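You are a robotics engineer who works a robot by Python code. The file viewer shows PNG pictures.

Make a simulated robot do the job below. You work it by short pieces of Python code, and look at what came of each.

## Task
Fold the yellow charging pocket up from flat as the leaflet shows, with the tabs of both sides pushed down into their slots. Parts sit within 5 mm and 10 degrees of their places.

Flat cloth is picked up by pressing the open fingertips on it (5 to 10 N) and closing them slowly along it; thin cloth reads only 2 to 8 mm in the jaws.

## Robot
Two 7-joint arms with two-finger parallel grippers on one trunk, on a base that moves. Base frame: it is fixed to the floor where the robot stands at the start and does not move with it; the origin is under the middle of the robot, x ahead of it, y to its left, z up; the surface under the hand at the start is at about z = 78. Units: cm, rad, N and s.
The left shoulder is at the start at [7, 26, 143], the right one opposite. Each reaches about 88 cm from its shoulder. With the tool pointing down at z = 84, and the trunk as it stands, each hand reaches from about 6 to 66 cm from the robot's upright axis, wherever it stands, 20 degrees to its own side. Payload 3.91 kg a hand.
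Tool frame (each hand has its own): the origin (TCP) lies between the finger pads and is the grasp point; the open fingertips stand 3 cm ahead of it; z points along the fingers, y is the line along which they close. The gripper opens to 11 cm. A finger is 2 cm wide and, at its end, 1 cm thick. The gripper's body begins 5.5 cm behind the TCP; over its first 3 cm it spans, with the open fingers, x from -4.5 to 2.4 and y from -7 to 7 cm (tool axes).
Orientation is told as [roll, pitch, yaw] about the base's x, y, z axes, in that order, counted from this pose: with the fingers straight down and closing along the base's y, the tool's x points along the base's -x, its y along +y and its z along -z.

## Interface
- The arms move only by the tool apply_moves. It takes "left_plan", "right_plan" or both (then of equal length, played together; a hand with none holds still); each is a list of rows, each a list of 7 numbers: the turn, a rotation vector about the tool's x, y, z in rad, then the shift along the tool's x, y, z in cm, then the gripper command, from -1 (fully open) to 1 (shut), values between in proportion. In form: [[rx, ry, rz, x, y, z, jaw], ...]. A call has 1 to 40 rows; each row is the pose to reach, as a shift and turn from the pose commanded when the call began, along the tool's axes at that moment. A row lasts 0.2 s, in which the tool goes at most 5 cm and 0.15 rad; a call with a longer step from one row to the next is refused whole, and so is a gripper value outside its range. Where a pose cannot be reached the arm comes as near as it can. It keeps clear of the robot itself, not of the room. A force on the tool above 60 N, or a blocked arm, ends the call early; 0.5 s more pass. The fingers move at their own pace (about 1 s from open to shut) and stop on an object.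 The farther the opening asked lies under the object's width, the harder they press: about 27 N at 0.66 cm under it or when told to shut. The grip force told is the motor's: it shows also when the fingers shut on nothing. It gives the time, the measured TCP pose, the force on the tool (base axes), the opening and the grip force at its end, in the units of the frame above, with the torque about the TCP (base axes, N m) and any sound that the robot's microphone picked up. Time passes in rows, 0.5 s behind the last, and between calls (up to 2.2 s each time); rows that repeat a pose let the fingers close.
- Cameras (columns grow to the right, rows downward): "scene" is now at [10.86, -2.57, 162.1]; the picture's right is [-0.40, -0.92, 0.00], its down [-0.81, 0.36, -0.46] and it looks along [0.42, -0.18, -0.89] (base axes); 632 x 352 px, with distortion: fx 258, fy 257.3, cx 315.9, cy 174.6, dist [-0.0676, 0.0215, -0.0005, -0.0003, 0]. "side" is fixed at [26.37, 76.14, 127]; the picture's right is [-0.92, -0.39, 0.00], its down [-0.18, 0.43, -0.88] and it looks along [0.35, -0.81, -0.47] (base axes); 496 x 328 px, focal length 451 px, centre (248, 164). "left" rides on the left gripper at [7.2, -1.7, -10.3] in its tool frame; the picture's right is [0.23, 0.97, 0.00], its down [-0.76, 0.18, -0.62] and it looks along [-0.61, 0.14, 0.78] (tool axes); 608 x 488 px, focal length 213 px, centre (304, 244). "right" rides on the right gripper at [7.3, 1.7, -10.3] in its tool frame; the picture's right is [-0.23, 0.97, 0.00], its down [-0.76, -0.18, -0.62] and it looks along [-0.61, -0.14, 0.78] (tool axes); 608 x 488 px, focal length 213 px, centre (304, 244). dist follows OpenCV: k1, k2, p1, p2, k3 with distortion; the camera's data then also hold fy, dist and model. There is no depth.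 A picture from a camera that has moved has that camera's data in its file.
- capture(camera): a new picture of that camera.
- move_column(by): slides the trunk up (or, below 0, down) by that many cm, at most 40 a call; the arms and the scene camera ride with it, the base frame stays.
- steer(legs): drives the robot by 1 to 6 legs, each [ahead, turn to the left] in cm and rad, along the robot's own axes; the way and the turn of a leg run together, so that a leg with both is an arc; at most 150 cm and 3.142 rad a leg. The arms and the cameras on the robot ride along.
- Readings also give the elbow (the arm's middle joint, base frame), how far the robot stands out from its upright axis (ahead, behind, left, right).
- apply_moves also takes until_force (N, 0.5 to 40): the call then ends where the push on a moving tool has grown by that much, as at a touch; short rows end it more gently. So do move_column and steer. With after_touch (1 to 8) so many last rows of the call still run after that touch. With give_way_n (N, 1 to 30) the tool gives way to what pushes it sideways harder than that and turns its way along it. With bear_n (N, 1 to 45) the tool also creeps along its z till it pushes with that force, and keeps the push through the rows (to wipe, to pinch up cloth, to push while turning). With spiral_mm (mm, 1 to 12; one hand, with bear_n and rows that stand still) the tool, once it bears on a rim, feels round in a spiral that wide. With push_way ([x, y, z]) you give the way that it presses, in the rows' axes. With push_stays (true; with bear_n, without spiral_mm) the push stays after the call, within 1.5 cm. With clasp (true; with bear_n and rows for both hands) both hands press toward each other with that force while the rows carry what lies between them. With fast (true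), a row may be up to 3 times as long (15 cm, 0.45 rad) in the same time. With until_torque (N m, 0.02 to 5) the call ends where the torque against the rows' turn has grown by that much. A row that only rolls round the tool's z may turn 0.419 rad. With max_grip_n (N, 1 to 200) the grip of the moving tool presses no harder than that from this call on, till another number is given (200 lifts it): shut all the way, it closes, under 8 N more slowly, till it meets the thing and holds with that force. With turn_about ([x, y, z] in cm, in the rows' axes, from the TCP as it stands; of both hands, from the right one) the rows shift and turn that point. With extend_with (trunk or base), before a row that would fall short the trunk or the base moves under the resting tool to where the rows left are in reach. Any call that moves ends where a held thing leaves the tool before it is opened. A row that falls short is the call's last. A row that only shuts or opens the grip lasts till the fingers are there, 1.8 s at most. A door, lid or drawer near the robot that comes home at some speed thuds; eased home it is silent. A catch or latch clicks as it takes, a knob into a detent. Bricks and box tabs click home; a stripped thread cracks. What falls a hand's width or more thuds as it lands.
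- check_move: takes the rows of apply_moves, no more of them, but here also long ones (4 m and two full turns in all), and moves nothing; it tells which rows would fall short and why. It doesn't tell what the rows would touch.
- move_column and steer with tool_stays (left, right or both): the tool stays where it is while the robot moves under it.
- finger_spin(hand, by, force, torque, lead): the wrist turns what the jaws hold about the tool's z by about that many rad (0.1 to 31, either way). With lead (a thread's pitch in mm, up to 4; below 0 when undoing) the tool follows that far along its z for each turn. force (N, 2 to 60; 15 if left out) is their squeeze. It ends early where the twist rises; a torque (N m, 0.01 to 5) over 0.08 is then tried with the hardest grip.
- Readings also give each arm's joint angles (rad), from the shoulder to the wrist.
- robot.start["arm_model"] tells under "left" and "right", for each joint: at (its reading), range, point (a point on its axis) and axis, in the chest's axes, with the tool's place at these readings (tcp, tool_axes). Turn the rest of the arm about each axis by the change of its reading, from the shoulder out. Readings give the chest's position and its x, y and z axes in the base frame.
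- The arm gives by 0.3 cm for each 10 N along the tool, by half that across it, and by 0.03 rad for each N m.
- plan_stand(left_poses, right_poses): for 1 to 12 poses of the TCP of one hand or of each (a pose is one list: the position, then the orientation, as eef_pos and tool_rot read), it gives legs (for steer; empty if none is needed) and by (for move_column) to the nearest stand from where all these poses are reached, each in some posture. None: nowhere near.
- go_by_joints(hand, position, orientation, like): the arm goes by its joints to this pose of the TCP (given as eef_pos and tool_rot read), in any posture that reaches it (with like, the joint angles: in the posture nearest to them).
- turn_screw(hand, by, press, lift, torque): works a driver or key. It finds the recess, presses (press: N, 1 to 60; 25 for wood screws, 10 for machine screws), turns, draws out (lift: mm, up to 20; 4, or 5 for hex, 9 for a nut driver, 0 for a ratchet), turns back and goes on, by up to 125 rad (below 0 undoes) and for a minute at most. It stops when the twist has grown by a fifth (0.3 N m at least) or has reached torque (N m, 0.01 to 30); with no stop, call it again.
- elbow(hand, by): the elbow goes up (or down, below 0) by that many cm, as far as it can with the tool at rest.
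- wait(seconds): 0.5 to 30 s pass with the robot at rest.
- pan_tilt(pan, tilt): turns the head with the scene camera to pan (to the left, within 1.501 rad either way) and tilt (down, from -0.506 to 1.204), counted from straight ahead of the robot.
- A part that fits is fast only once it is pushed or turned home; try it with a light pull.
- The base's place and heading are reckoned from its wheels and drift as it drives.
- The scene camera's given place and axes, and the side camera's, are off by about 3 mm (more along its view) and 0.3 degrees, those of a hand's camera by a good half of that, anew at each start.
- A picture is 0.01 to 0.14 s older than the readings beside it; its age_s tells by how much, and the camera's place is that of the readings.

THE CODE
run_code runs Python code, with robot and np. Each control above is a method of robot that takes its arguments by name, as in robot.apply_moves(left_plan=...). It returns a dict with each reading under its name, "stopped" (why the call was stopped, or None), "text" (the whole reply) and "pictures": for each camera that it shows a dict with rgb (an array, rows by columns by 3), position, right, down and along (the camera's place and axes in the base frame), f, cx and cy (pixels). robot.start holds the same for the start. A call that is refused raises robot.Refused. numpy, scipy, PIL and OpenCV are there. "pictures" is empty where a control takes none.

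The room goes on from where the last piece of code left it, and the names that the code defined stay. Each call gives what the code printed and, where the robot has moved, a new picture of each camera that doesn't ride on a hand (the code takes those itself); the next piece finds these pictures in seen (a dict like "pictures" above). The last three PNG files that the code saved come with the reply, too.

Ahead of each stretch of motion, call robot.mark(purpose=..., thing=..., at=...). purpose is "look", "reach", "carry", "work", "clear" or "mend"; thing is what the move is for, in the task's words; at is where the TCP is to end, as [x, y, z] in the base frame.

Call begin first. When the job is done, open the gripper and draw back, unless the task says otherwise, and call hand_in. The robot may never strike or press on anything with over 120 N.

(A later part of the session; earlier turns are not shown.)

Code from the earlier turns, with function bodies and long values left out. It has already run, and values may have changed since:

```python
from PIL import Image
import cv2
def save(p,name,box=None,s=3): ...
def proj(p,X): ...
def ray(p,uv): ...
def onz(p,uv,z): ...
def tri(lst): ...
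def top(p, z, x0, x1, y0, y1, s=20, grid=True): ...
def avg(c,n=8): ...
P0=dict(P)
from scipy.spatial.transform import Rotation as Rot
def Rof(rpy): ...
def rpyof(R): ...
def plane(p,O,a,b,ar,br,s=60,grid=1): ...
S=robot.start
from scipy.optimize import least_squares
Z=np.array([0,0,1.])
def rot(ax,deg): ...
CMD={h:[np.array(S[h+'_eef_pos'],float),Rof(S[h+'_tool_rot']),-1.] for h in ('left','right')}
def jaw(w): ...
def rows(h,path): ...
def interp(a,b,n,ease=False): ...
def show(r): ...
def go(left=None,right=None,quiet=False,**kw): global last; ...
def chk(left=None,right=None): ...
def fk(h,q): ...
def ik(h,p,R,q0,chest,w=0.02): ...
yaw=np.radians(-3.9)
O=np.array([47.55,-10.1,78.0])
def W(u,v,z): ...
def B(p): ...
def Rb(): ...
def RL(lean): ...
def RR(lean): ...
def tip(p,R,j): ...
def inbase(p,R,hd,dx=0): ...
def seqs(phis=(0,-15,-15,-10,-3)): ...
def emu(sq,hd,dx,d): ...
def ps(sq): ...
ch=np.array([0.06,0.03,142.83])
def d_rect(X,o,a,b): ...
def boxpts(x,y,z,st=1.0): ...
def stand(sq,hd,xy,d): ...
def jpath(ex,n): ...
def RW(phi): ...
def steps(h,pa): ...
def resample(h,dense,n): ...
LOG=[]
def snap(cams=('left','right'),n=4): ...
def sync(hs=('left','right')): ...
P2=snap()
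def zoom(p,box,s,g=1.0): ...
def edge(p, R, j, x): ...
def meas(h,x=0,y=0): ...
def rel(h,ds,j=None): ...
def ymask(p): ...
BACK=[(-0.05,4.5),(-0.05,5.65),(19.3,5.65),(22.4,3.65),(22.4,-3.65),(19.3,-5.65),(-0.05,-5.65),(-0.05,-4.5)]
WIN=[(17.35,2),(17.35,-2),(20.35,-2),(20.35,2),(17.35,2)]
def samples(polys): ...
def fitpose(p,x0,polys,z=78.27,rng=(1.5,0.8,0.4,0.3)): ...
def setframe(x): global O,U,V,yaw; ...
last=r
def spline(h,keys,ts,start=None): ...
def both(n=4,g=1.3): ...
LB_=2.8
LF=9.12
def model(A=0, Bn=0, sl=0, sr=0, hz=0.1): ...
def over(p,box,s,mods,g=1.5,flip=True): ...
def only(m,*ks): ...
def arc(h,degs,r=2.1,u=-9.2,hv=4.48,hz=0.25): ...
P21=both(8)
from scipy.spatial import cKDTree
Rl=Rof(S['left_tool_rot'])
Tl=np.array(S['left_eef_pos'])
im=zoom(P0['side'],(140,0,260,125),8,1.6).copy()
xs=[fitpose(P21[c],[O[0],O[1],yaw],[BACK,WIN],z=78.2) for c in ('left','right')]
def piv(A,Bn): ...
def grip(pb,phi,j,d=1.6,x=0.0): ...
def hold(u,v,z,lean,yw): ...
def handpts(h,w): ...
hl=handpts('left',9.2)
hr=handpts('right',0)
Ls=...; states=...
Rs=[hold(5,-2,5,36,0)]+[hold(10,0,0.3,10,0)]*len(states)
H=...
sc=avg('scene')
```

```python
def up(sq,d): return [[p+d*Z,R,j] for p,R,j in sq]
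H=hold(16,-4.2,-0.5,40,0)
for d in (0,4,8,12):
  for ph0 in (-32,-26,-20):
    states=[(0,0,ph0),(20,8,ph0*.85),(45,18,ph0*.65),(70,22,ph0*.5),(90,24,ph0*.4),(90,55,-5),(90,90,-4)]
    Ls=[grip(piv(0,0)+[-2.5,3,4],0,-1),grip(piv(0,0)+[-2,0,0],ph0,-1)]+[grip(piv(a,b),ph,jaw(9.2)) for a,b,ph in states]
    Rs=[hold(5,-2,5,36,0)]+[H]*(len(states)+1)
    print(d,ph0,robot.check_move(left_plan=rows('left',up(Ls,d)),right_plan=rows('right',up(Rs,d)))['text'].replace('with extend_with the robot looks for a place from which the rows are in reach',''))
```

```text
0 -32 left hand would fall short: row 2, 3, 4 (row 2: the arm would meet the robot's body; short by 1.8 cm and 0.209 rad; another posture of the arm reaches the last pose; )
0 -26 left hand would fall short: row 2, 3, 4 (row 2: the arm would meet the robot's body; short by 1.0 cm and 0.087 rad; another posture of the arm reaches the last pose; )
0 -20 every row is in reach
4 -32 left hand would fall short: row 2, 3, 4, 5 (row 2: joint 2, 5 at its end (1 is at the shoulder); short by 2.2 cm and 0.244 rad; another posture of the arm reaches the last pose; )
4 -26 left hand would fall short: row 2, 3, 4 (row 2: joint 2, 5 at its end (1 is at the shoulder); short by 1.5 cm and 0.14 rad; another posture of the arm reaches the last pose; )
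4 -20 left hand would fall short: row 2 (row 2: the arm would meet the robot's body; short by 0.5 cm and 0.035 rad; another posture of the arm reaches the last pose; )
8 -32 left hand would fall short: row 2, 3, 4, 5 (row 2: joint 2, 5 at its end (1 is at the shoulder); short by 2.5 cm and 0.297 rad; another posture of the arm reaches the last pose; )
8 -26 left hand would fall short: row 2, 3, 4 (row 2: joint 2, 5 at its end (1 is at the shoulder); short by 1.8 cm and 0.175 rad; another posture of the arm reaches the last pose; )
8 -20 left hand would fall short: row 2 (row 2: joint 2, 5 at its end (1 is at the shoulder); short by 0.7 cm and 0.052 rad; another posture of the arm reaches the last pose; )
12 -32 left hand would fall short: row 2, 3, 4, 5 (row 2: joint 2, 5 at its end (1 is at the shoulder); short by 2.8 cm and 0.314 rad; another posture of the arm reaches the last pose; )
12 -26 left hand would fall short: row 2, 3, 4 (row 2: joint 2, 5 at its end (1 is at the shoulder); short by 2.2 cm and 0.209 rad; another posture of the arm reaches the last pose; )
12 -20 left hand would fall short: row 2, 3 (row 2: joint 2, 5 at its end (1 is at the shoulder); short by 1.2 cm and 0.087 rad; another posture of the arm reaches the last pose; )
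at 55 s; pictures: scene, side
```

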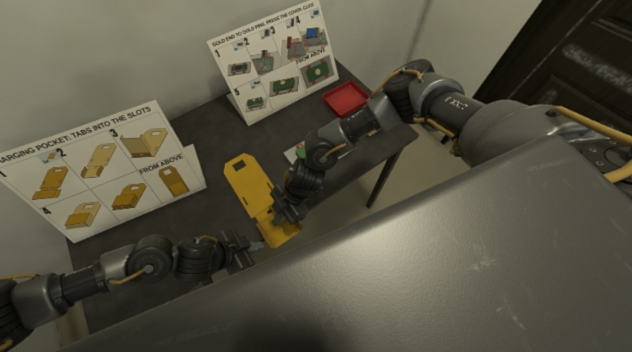

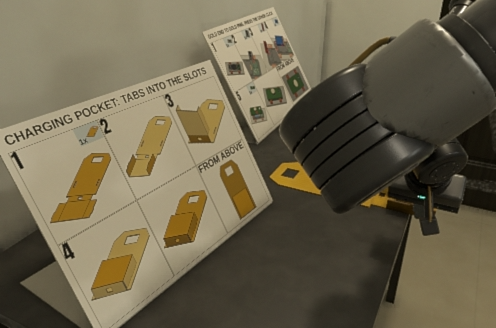

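```python
CMD['right'][0]=np.array(last['right_eef_pos'])-0.55*Z
pr=spline('right',[hold(-5.6,0,1.2,33,0),hold(1,-1,4,34,0),hold(14.5,-3.9,3,38,0),hold(15.8,-4.15,0.6,40,0)],[2,5,11,15])
pl=spline('left',[tip(W(-10.5,7.8,4.2),rot(Z,-10)@RL(25),0.8),tip(W(-13.5,2.5,5.5),rot(Z,25)@RW(-8),-0.8),grip(piv(0,0)+[-2.2,0,3.2],-16,-1),grip(piv(0,0)+[-2.0,0,0.1],-17,-1)],[2,9,13,15])
print(steps('left',pl),steps('right',pr))
def cardpts(m,keys=None):
    out=[]
    for k,fs in m.items():
        if keys and k not in keys: continue
        f=fs[0]
        for a,b in zip(f,np.roll(f,1,0)): out+= [W(*(a+(b-a)*t)) for t in np.linspace(0,1,25)]
    return np.array(out)
T_=cKDTree(cardpts(model(sl=70,sr=70)))
print('L-card',np.round([T_.query(handpts('left',5.5*(1-j))@R.T+p)[0].min() for p,R,j in pl],1))
print('R-card',np.round([T_.query(hr@R.T+p)[0].min() for p,R,j in pr],1))
print('L-R',np.round([cKDTree(hr@b[1].T+b[0]).query(handpts('left',5.5*(1-a[2]))@a[1].T+a[0])[0].min() for a,b in zip(pl,pr)],1))
states=[(0,0,-17),(20,8,-15),(45,18,-13),(70,22,-10),(90,24,-8),(90,55,-5),(90,90,-4)]
t=robot.check_move(left_plan=rows('left',pl+[grip(piv(a,b),ph,jaw(9.2)) for a,b,ph in states]),right_plan=rows('right',pr+[hold(15.8,-4.15,-0.4,40,0)]*7))['text'];print(t)
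```

```text
(np.float64(1.6999269379211503), 0.158255009091254) (np.float64(2.9220932030370705), 0.011635528346628933)
L-card [1.7 2.1 2.1 2.1 2.2 2.9 4.4 4.2 3.2 2.5 1.7 0.7 0.9 1.1 1.4]
R-card [1.5 1.7 2.  3.2 3.7 4.2 4.2 3.8 4.  3.6 3.2 2.9 2.4 1.9 1.4]
L-R [ 5.8  5.7  5.8  6.5  7.2  9.  10.8 13.6 16.7 19.  19.3 19.3 19.6 19.7
 19.6]
every row is in reach
at 55 s; pictures: scene, side
```

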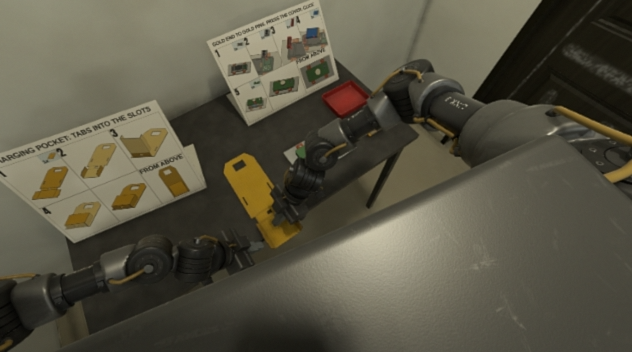

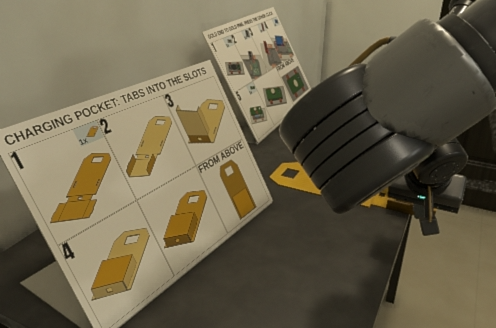

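```python
pr=spline('right',[hold(-5.6,0,1.2,33,0),hold(1,-1,4,34,0),hold(14.5,-3.9,3,38,0),hold(15.8,-4.15,0.6,40,0)],[2,5,12,17])
pl=spline('left',[tip(W(-10.5,7.8,4.2),rot(Z,-10)@RL(25),0.8),tip(W(-14,2.5,5.5),rot(Z,25)@RW(-8),-0.8),grip(piv(0,0)+[-2.6,0,3.6],-15,-1),grip(piv(0,0)+[-2.0,0,0.1],-17,-1)],[2,10,14,17])
t=robot.check_move(left_plan=rows('left',pl),right_plan=rows('right',pr))['text'];print(t,steps('left',pl))
assert t.startswith('every')
robot.mark(purpose='reach',thing='front panel across both sides; back panel held down',at=[float(x) for x in grip(piv(0,0),-17,0)[0]])
r=go(pl,pr); print(meas('left'),meas('right',1))
if not r['stopped']:
    r=go(right=[CMD['right']]*5,bear_n=20,push_way=[float(x) for x in CMD['right'][1].T@(-Z)],push_stays=True); print(meas('left'),meas('right',1))
P22=both(8)
```

```text
every row is in reach (np.float64(1.30820351391486), 0.1384731329548473)
t 59.3 stopped None
  left [18.49, -6.56, 79.42] [0.0, 0.297, 3.077] F [-0.2, 0.1, 0.2] T [0.01, 0.0, -0.02] w 11.0 g 0.1 q [1.018, -0.332, -2.255, 1.581, -1.319, -0.759, 0.731] el [29.69, 4.69, 114.83]
  right [48.13, -13.75, 81.28] [0.003, -0.695, 1.5] F [0.5, -0.4, -0.3] T [0.03, -0.01, -0.04] w 0.03 g 21.0 q [1.098, -0.028, -2.093, 0.48, -0.475, 0.756, 0.71] el [24.94, -28.64, 116.37]
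  | left joints allow a turn about the tool's z of: [0.349, -2.269]
  | right joints allow a turn about the tool's z of: [2.443, -4.189]
  | trunk travel left (down, up): [-85.9, 8.1]
  | chest position: [-7.9, 3.0, 134.86]
[-13.43  -0.07  -1.45] [15.74 -4.14  0.34]
t 60.5 stopped None
  left [18.34, -6.54, 79.37] [-0.001, 0.301, 3.075] F [0.2, -0.4, 0.3] T [0.02, -0.04, 0.02] w 11.0 g 0.1 q [1.018, -0.332, -2.257, 1.581, -1.318, -0.761, 0.73] el [29.69, 4.69, 114.83]
  right [48.1, -13.87, 81.24] [-0.001, -0.703, 1.504] F [-4.1, -2.4, 20.7] T [0.14, 0.1, 0.05] w 0.03 g 21.0 q [1.077, -0.059, -2.129, 0.393, -0.445, 0.822, 0.724] el [24.63, -27.68, 115.77]
  | left_mean force: [-0.05, 0.06, -0.14]
  | right_mean force: [-3.67, -1.45, 15.76]
  | right joints allow a turn about the tool's z of: [2.269, -4.189]
  | trunk travel left (down, up): [-85.9, 8.1]
  | chest position: [-8.21, 3.02, 135.02]
[-13.57  -0.06  -1.5 ] [15.72 -4.23  0.3 ]
at 61 s; pictures: scene, side, h.png
```

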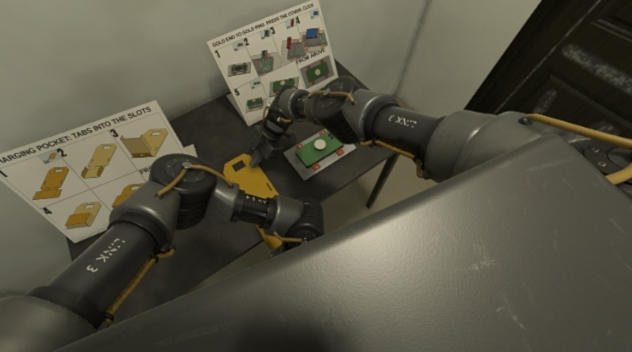

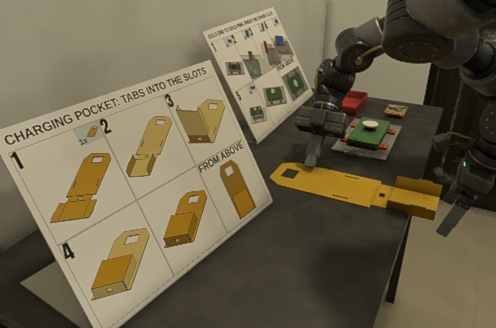

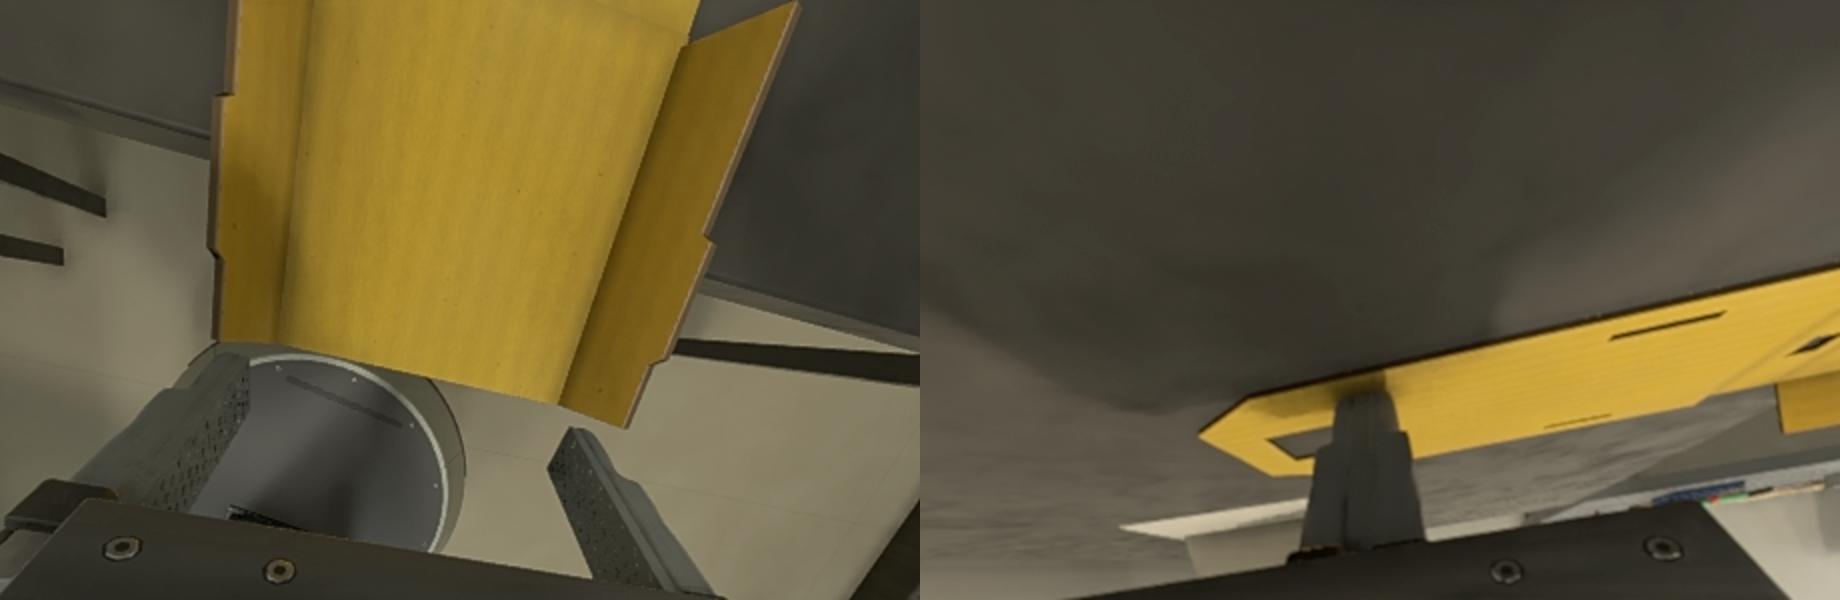

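```python
p=P22['left']
def gridzoom(p,box,s,g=1.6,step=10):
    im=zoom(p,box,s,g).copy()
    for x in range(-(-box[0]//step)*step,box[2],step):
        cv2.putText(im,str(x),((x-box[0])*s-10,10),0,0.35,(0,255,255),1)
        for y in range(-(-box[1]//step)*step,box[3],step): cv2.drawMarker(im,((x-box[0])*s,(y-box[1])*s),(0,255,255),cv2.MARKER_CROSS,4,1)
    for y in range(-(-box[1]//step)*step,box[3],step): cv2.putText(im,str(y),(0,(y-box[1])*s+4),0,0.35,(0,255,255),1)
    return im
Image.fromarray(np.hstack([gridzoom(p,(170,160,260,260),10),gridzoom(p,(360,190,450,290),10)])).save('g.png')
def toolcam(p,st):
    T,R,_=st; q=dict(p); q['position']=R.T@(p['position']-T)
    for k in ('right','down','along'): q[k]=R.T@p[k]
    return q
tc=toolcam(p,P22['state']['left']); print({k:np.round(tc[k],3) for k in ('position','right','down','along')})
print(proj(tc,np.array([[.95,-5.5,3],[-.95,-5.5,3],[.95,5.5,3],[-.95,5.5,3]])))
Image.fromarray(over(p,(180,0,520,260),5,[model(sl=70,sr=70)],flip=False)).save('o.png')
```

```text
{'position': array([  7.034,  -1.765, -10.442]), 'right': array([0.228, 0.974, 0.001]), 'down': array([-0.76 ,  0.178, -0.625]), 'along': array([-0.609,  0.142,  0.781])}
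[[225.78600202 174.65358776]
 [225.66937671 200.83113391]
 [383.77086628 209.17410037]
 [372.50987061 230.42046496]]
at 61 s; pictures: g.png, o.png
```

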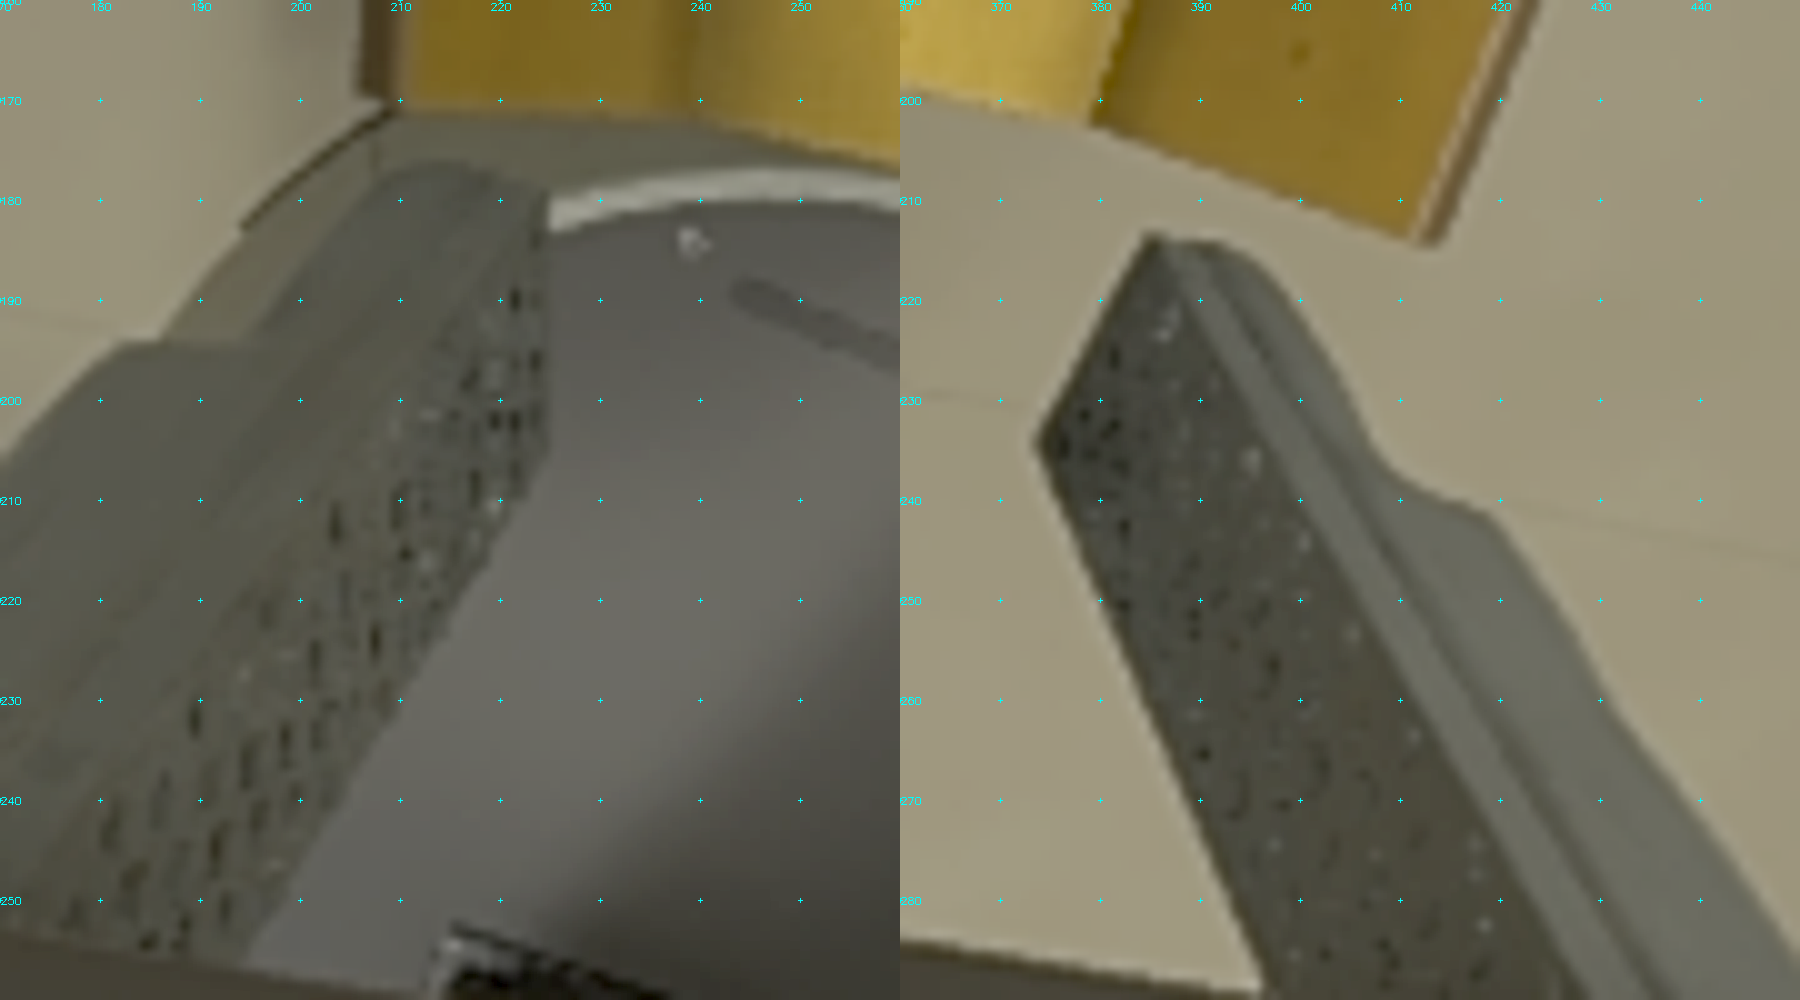

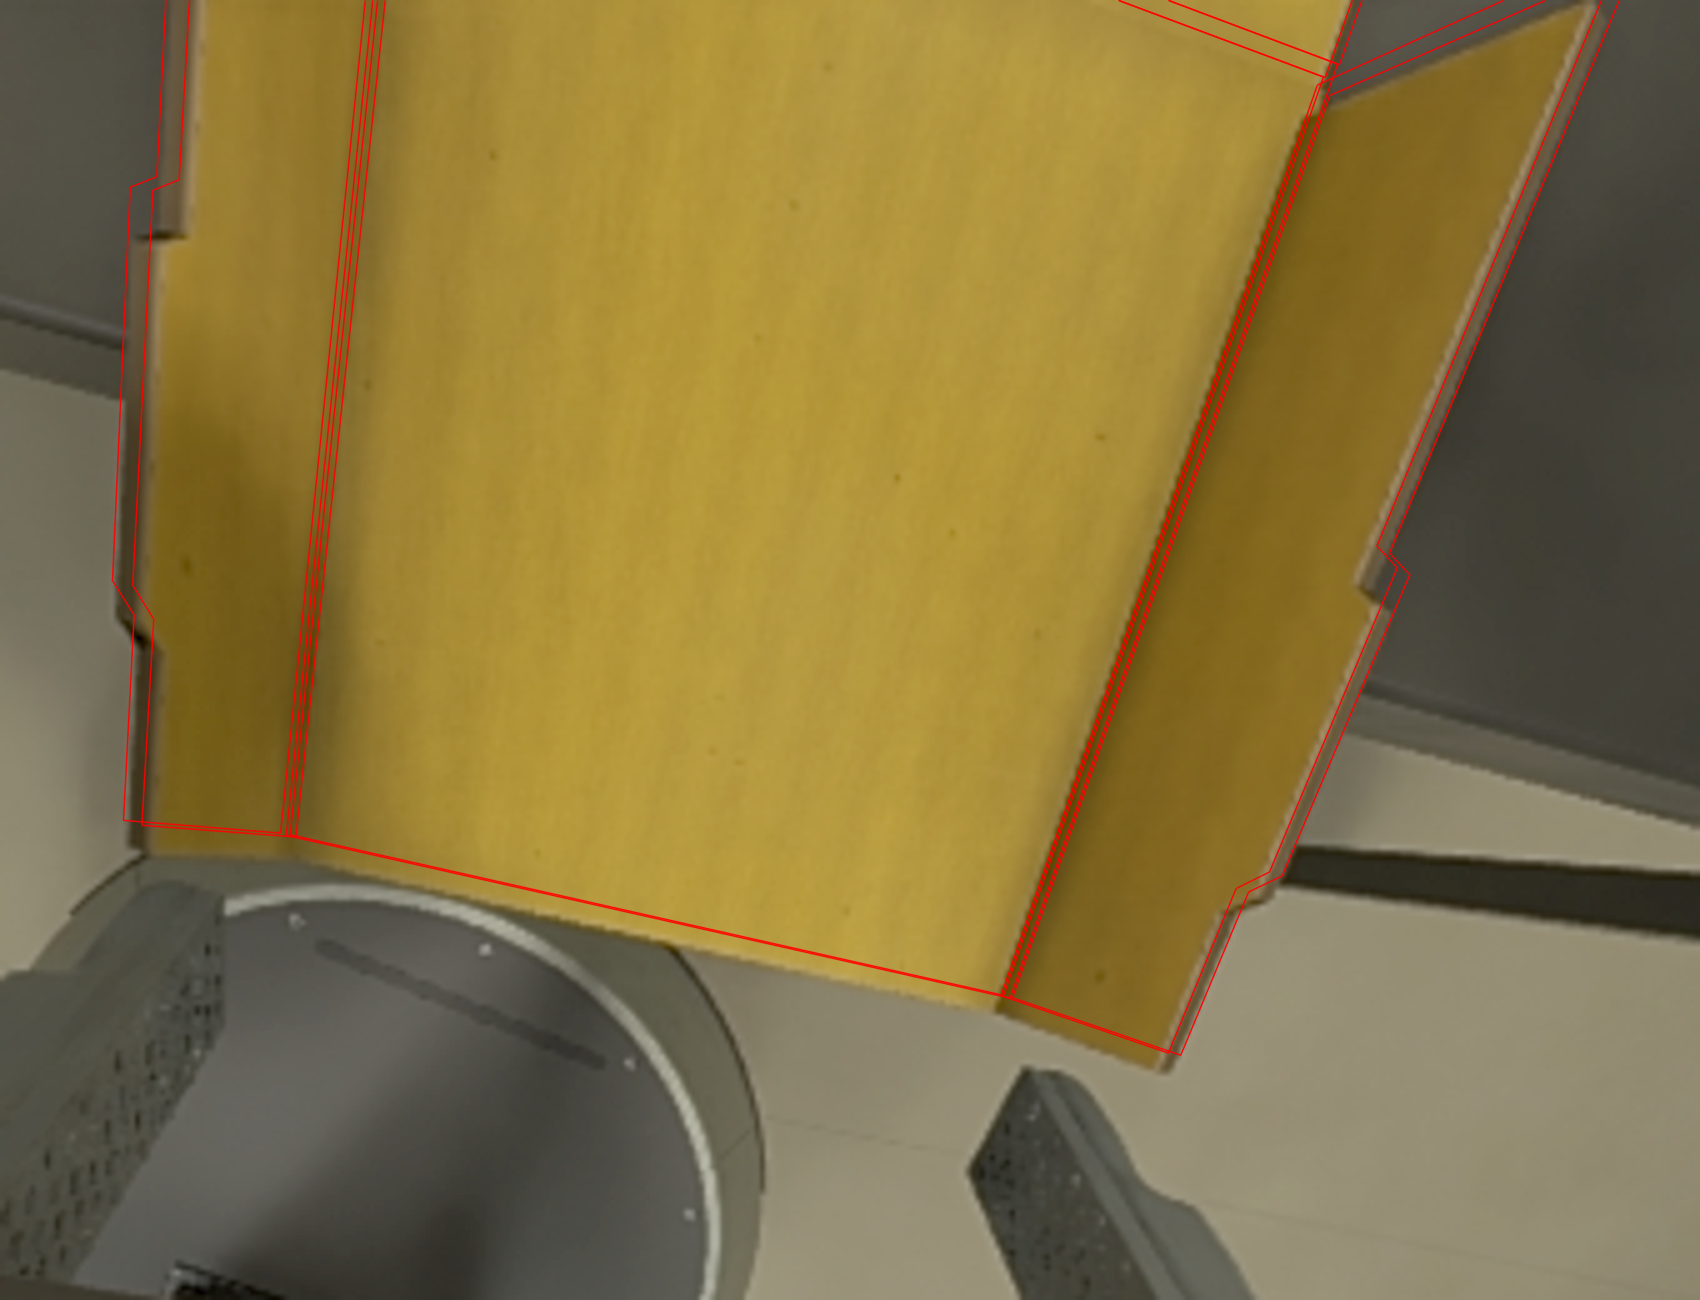

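```python
nom=dict(P22['left']); nom['position']=np.mean([toolcam(l['left'],l['state']['left'])['position'] for l in LOG],0)
Rn=Rot.from_matrix([np.array([toolcam(l['left'],l['state']['left'])[k] for k in ('right','down','along')]).T for l in LOG]).mean().as_matrix()
print(nom['position'])
def camof(x):
    q=dict(nom); R=Rot.from_rotvec(x[3:6]).as_matrix()@Rn; q['position']=nom['position']+x[:3]; q['right'],q['down'],q['along']=R.T; return q
obs=np.array([(224.7,179.0),(225.0,204.8),(384.6,213.2),(373.4,234.2),(194,256),(396.5,289)])
def f(x):
    hw,zt=x[6],x[7]
    X=np.array([[hw,-5.5,zt],[-hw,-5.5,zt],[hw,5.5,zt],[-hw,5.5,zt],[-hw,-5.5,x[8]],[-hw,5.5,x[9]]])
    return np.r_[((proj(camof(x),X)-obs)/0.4).ravel(),x[:3]/0.17,x[3:6]/0.003,(zt-3)/0.05]
s=least_squares(f,[0,0,0,0,0,0,.95,3,-2,-2]); print(np.round(s.x,3),np.round(s.fun,1)); CL=camof(s.x)
def calL(P_):
    T,R,_=P_['state']['left']; q=dict(CL); q['rgb']=P_['left']['rgb']; q['position']=T+R@CL['position']
    for k in ('right','down','along'): q[k]=R@CL[k]
    return q
p=calL(P22)
ob=[('L',0,6,(210.5,171)),('L',1,6,(206,169.7)),('front',0,3,(238.3,172)),('front',0,2,(380,202.7)),('R',0,6,(411,214)),('R',1,6,(413.7,214.5)),('R',0,1,(498,0.5)),('L',0,2,(218,47.5)),('R',0,2,(451.5,117.5))]
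def f(x):
    m=model(sl=x[4],sr=x[5]); Rz=rot(Z,x[3]); c=np.array([-11.92,0,0])
    return np.r_[np.concatenate([proj(p,W(*(Rz@(m[k][a][i]-c)+c+x[:3])))-uv for k,a,i,uv in ob]),x[2]/0.15]
s=least_squares(f,[0,0,0,0,70,70]); print(np.round(s.x,2),np.round(s.fun,1))
for uv in [(206,169.7),(413.7,214.5)]: print(np.round(B(onz(p,uv,78+2.6+s.x[2])),2))
print(meas('left'),meas('left',0,5.5),meas('left',0,-5.5),B(CMD['left'][0]+3*CMD['left'][1][:,2]))
Image.fromarray(zoom(avg('side'),(260,120,496,250),7,1.5)).save('s.png')
```

```text
[  7.22253646  -1.79989081 -10.32872383]
[-6.400e-02  1.600e-02  1.610e-01  1.000e-03 -1.000e-03  1.000e-03
  9.440e-01  2.986e+00 -2.285e+00 -2.291e+00] [ 0.6 -0.2 -0.3  0.2 -0.3  0.1 -0.6  0.2 -0.1 -0.1  0.5 -0.2 -0.4  0.1
  0.9  0.2 -0.3  0.2 -0.3]
[-4.000e-02 -1.000e-02 -3.800e-01  7.000e-02  7.034e+01  6.962e+01] [-0.3  0.1  0.6  0.4 -0.3 -0.   0.2  0.5  0.2  0.6 -0.   0.5  0.2  0.4
 -0.3 -0.6 -0.2 -1.3 -2.5]
[-11.95   5.45   2.22]
[-11.93  -5.46   2.22]
[-13.57  -0.06  -1.5 ] [-13.57  -5.56  -1.5 ] [-13.57   5.44  -1.49] [-1.34522053e+01 -7.12471083e-16 -1.28008761e+00]
at 61 s; pictures: s.png
```

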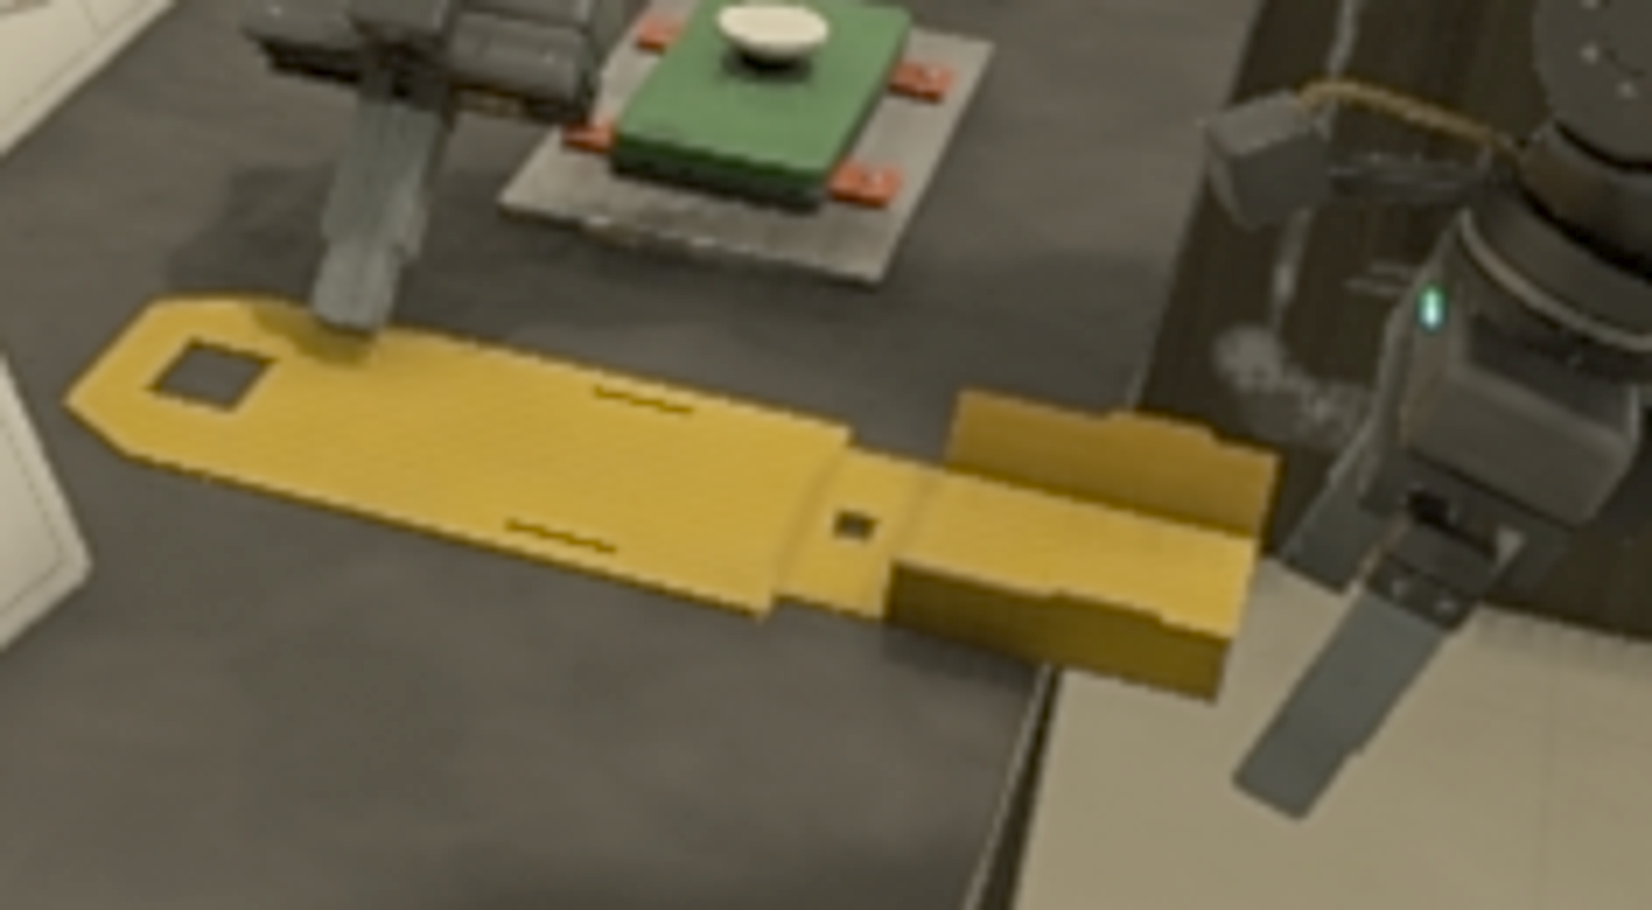

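```python
from scipy.optimize import minimize
def clip(poly,a,b):
    out=[]
    for p,q in zip(poly,poly[1:]+poly[:1]):
        fp,fq=a@p-b,a@q-b
        if fp>=0: out.append(p)
        if fp*fq<0: out.append(p+(q-p)*fp/(fp-fq))
    return out
def sim(mu,N,x0,d0,M=6.5,Ms=2.0,eps=0.02):
    c=np.array([x0,d0],float); log=[]   # pad frame: x toward +u, y up the finger from the tip
    for rel_ in np.arange(17,184,2.0):
        a=np.radians(rel_); s=np.array([-np.cos(a),np.sin(a)]); n=np.array([np.sin(a),np.cos(a)])
        poly=[np.array(v,float) for v in [(-.95,0),(.95,0),(.95,7),(-.95,7)]]
        for A_,b_ in ((-s,-s@c),(n,n@c),(-n,-n@c-2.6)): poly=clip(poly,A_,b_)
        if len(poly)<3: log.append('lost@%d'%rel_);break
        nn=np.array([(p-c)@n for p in poly]); h=[p for p,k in zip(poly,nn) if k<1e-6]
        if not h: log.append('off@%d'%rel_);break
        n3=min(Ms/nn.max(),N*.8); pts=np.array(h+[poly[nn.argmax()]]); fr=2*mu*np.array([(N-n3)/len(h)]*len(h)+[n3])
        w=np.stack([(pts-c)[:,1],-(pts-c)[:,0]],1); Lr=11.7 if rel_<110 else 9.1
        def cost(v): return (M+(fr*np.sqrt(((w+v)**2).sum(1)+eps**2)).sum())/(1-v@n/Lr)
        v=minimize(cost,[0,0],bounds=[(-3,3)]*2).x; c=c+v*np.radians(2)
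        if int(rel_-17)%32==0 or rel_>182: log.append(np.round(c,2).tolist())
    return log
for mu,N,eps in ((0.35,8,.02),(0.35,14,.02),(1,8,.02),(1,14,.02),(1,8,.3),(.35,14,.3)):
    for x0 in (0.2,-0.2): print(mu,N,eps,x0,sim(mu,N,x0,1.5,eps=eps))
```

```text
0.35 8 0.02 0.2 [[0.2, 1.5], [0.2, 1.51], [0.21, 1.56], [0.57, 1.61], [0.58, 1.61], [0.59, 1.61], [0.59, 1.6]]
0.35 8 0.02 -0.2 [[-0.2, 1.5], [-0.2, 1.51], [-0.19, 1.52], [-0.17, 1.53], [-0.16, 1.53], [-0.15, 1.52], [-0.15, 1.52]]
0.35 14 0.02 0.2 [[0.2, 1.5], [0.2, 1.51], [0.21, 1.53], [0.35, 1.54], [0.36, 1.53], [0.37, 1.52], [0.37, 1.52]]
0.35 14 0.02 -0.2 [[-0.2, 1.5], [-0.2, 1.51], [-0.19, 1.52], [-0.17, 1.52], [-0.16, 1.52], [-0.15, 1.51], [-0.15, 1.5]]
1 8 0.02 0.2 [[0.2, 1.5], [0.2, 1.52], [0.22, 1.61], [0.76, 1.66], [1.12, 1.53], [1.17, 1.41], [1.17, 1.39]]
1 8 0.02 -0.2 [[-0.2, 1.5], [-0.2, 1.52], [-0.19, 1.53], [0.03, 1.56], [0.05, 1.55], [0.06, 1.54], [0.06, 1.54]]
1 14 0.02 0.2 [[0.2, 1.5], [0.21, 1.52], [0.22, 1.54], [0.56, 1.53], [0.58, 1.52], [0.59, 1.51], [0.59, 1.51]]
1 14 0.02 -0.2 [[-0.2, 1.5], [-0.19, 1.52], [-0.18, 1.53], [-0.14, 1.53], [-0.13, 1.52], [-0.12, 1.51], [-0.12, 1.5]]
1 8 0.3 0.2 [[0.2, 1.51], [0.22, 1.65], [0.25, 1.82], [0.84, 1.88], [1.27, 1.69], [1.48, 1.34], [1.49, 1.25]]
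1 8 0.3 -0.2 [[-0.2, 1.51], [-0.15, 1.66], [-0.08, 1.8], [0.31, 1.85], [0.5, 1.78], [0.59, 1.68], [0.6, 1.64]]
0.35 14 0.3 0.2 [[0.2, 1.51], [0.25, 1.63], [0.32, 1.74], [0.66, 1.76], [0.8, 1.69], [0.87, 1.59], [0.88, 1.56]]
0.35 14 0.3 -0.2 [[-0.2, 1.51], [-0.14, 1.65], [-0.04, 1.74], [0.17, 1.75], [0.29, 1.69], [0.36, 1.58], [0.36, 1.56]]
at 61 s; pictures: none, as the robot has not moved
```

```python
r=go(left=rel('left',[(x,0.04,0) for x in (0.4,0.85,1.25,1.55,1.8,2.0)]),until_force=2.5); print(meas('left'))
if not r['stopped']:
    r=go(left=rel('left',[(0,0,0)]*3,jaw(8.6)),max_grip_n=12); print(meas('left'))
P23=both(6)
Image.fromarray(zoom(avg('side'),(260,120,496,250),7,1.5)).save('s.png')
```

```text
t 62.9 stopped None
  left [20.4, -6.47, 79.33] [-0.001, 0.299, 3.075] F [-0.1, 0.1, 0.2] T [0.02, -0.03, 0.03] w 11.0 g 0.1 q [1.047, -0.297, -2.244, 1.571, -1.269, -0.745, 0.656] el [30.96, 5.59, 115.54]
  right [48.11, -13.87, 81.24] [-0.001, -0.703, 1.504] F [-3.3, -1.2, 19.9] T [0.19, 0.09, 0.06] w 0.03 g 21.1 q [1.077, -0.059, -2.128, 0.394, -0.445, 0.82, 0.724] el [24.54, -27.36, 116.01]
  | left joints allow a turn about the tool's z of: [0.873, -2.443]
  | trunk travel left (down, up): [-85.9, 8.1]
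  | chest position: [-8.2, 3.01, 135.02]
[-11.52   0.15  -1.54]
t 65.1 stopped None
  left [20.45, -6.47, 79.3] [-0.001, 0.301, 3.075] F [1.0, -0.1, 1.6] T [-0.08, -0.03, 0.04] w 9.07 g 9.4 q [1.045, -0.295, -2.244, 1.569, -1.269, -0.747, 0.654] el [30.84, 5.57, 115.55]
  right [48.12, -13.86, 81.24] [-0.001, -0.703, 1.504] F [-3.1, -1.8, 18.7] T [0.21, 0.07, 0.08] w 0.03 g 21.4 q [1.077, -0.059, -2.129, 0.394, -0.445, 0.822, 0.724] el [24.54, -27.36, 116.01]
  | left_mean force: [0.55, -0.08, 0.37]
  | right_mean force: [-3.74, -1.91, 19.65]
  | left joints allow a turn about the tool's z of: [0.873, -2.443]
  | trunk travel left (down, up): [-85.9, 8.1]
  | chest position: [-8.19, 3.01, 135.02]
[-11.47   0.15  -1.57]
at 65 s; pictures: scene, side, h.png, s.png
```

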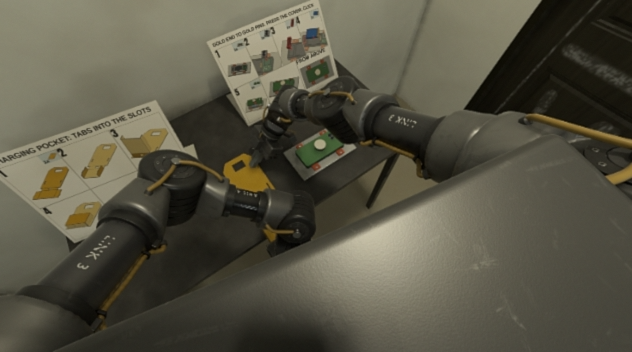

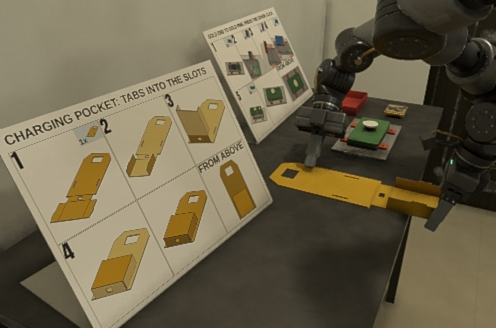

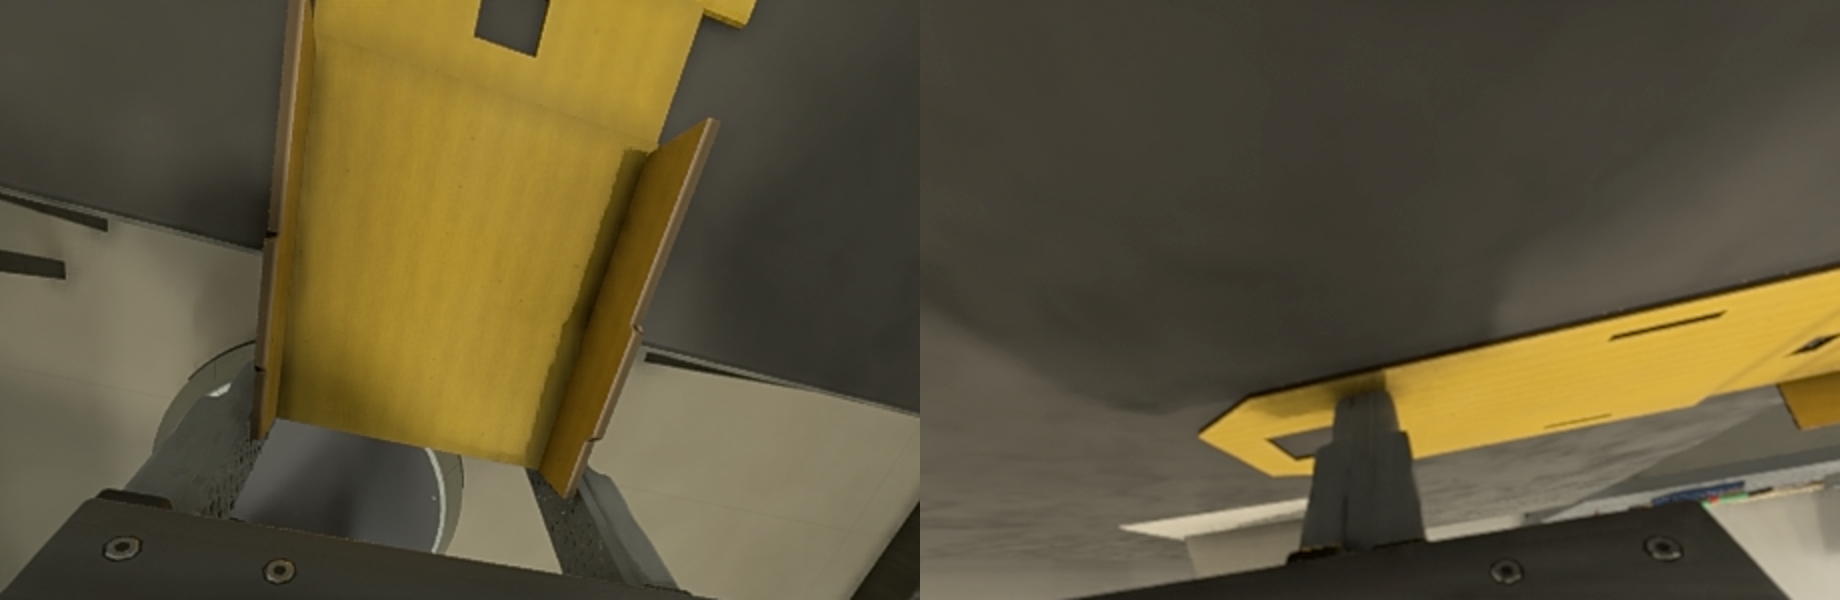

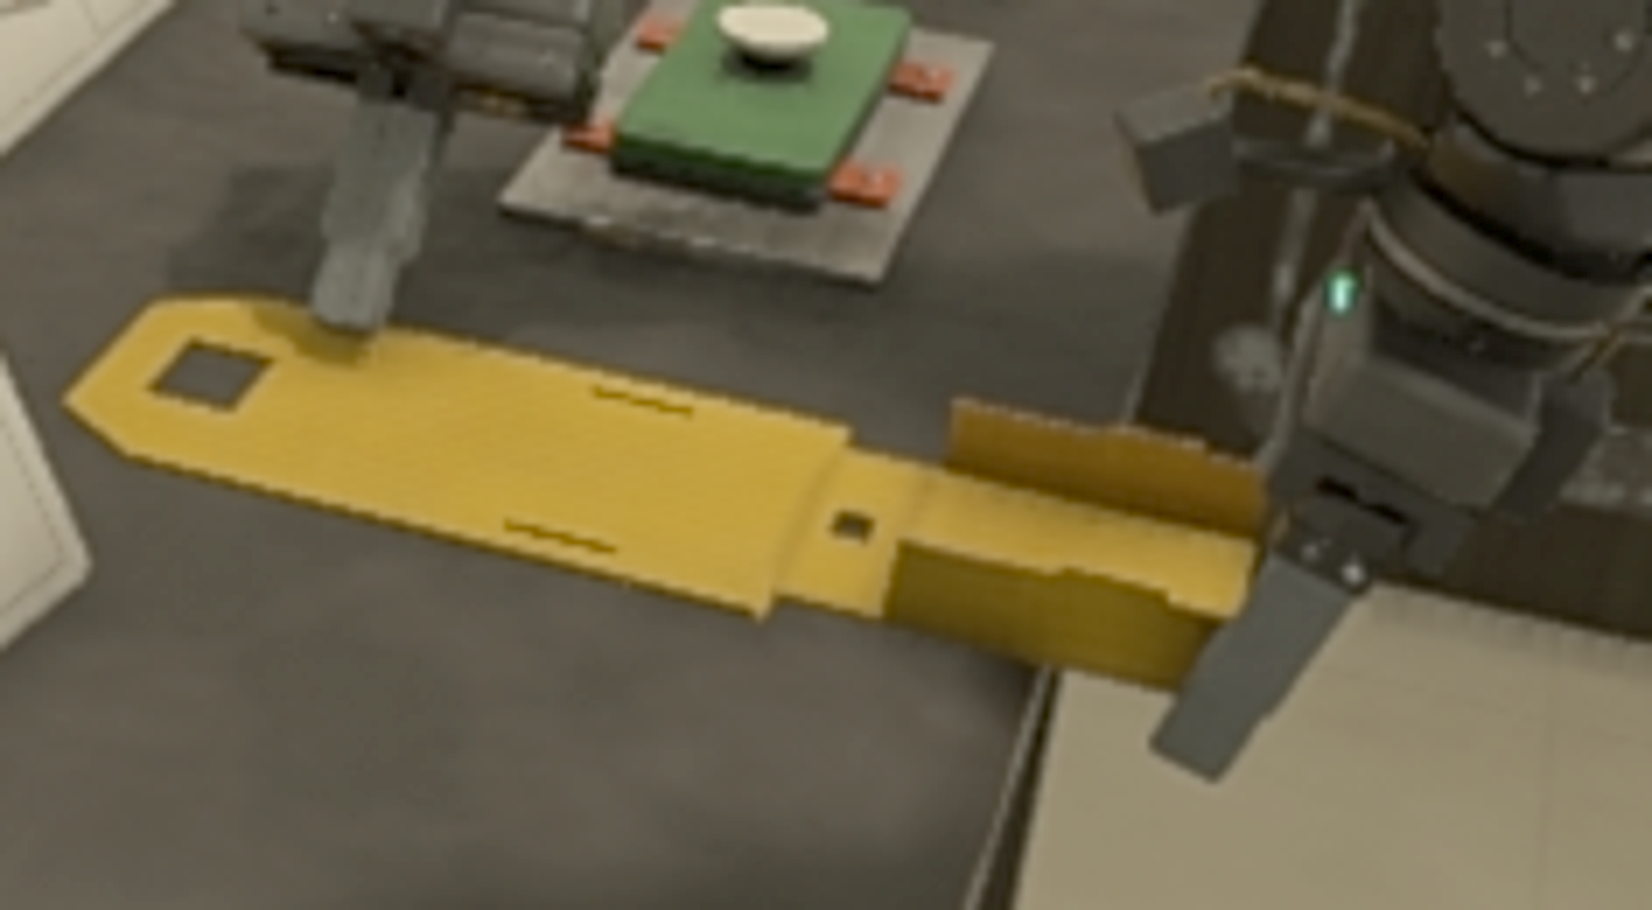

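```python
def inpad(uv,y):
    d=ray(CL,uv);o=CL['position']; X=o+d*(y-o[1])/d[1]; return np.round([X[0],3-X[2]],2)
print(inpad((238,208.7),-4.36),inpad((370,234),4.36))
PV=CMD['left'][1].T@(W(*piv(0,0))-CMD['left'][0]); print(PV)
JG=jaw(8.6)
def fold(A,Bn,phi,d=(0,0,0)):
    R=RW(phi); return [W(*(piv(A,Bn)+np.array(d)))-R@PV,R,JG]
pl=[fold(a,0.33*a,-17+a*0.06) for a in (2,6,11,17,23,29,35,41,46,50)]
t=robot.check_move(left_plan=rows('left',pl+[fold(70,22,-12),fold(90,25,-10),fold(90,60,-7),fold(90,90,-5)]))['text'];print(t)
assert t.startswith('every')
robot.mark(purpose='work',thing='bottom of the pocket, folded up',at=[float(x) for x in fold(90,25,-10)[0]])
r=go(left=pl); print(meas('left'))
def look(A,Bn):
    p=snap(('left','right','side'),6); ms=[model(A,Bn,90,90)]
    Image.fromarray(np.hstack([over(calL(p),(150,0,480,300),3,ms,flip=False),over(p['right'],(290,100,608,400),3,ms)])).save('h.png')
    q=dict(p['side']); q['position']=q['position']+SOFF
    Image.fromarray(np.hstack([zoom(q,(310,100,450,230),7,1.5),over(q,(310,100,450,230),7,ms,flip=False)])).save('s.png')
    return p
xs=fitpose(avg('side'),[O[0],O[1],yaw],[BACK,WIN],z=78.27); SOFF=np.r_[O[:2]-xs[:2],0]; print(SOFF)
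P24=look(50,16.5)
```

```text
[-0.32  1.18] [0.06 1.68]
[-0.02923717  0.04        1.49563048]
every row is in reach
t 67.6 stopped None
  left [26.9, -6.85, 89.81] [-0.004, 0.243, 3.077] F [-0.2, 0.8, -3.3] T [0.07, 0.12, -0.01] w 9.08 g 11.3 q [1.368, -0.211, -2.112, 1.81, -1.29, -0.496, 0.698] el [36.93, 6.87, 126.15]
  right [48.15, -13.82, 81.26] [-0.002, -0.705, 1.503] F [-2.5, -1.5, 19.8] T [0.21, 0.12, 0.01] w 0.03 g 21.5 q [1.08, -0.058, -2.124, 0.401, -0.449, 0.815, 0.721] el [24.4, -27.68, 115.35]
  | left joints allow a turn about the tool's z of: [3.84, -2.269]
  | trunk travel left (down, up): [-85.9, 8.1]
  | chest position: [-8.18, 3.06, 134.81]
[-5.17  0.21  8.9 ]
fit [33.57 -7.36] -3.87 186 0.006
[-0.7969571  -0.07239111  0.        ]
at 68 s; pictures: scene, side, h.png, s.png
```

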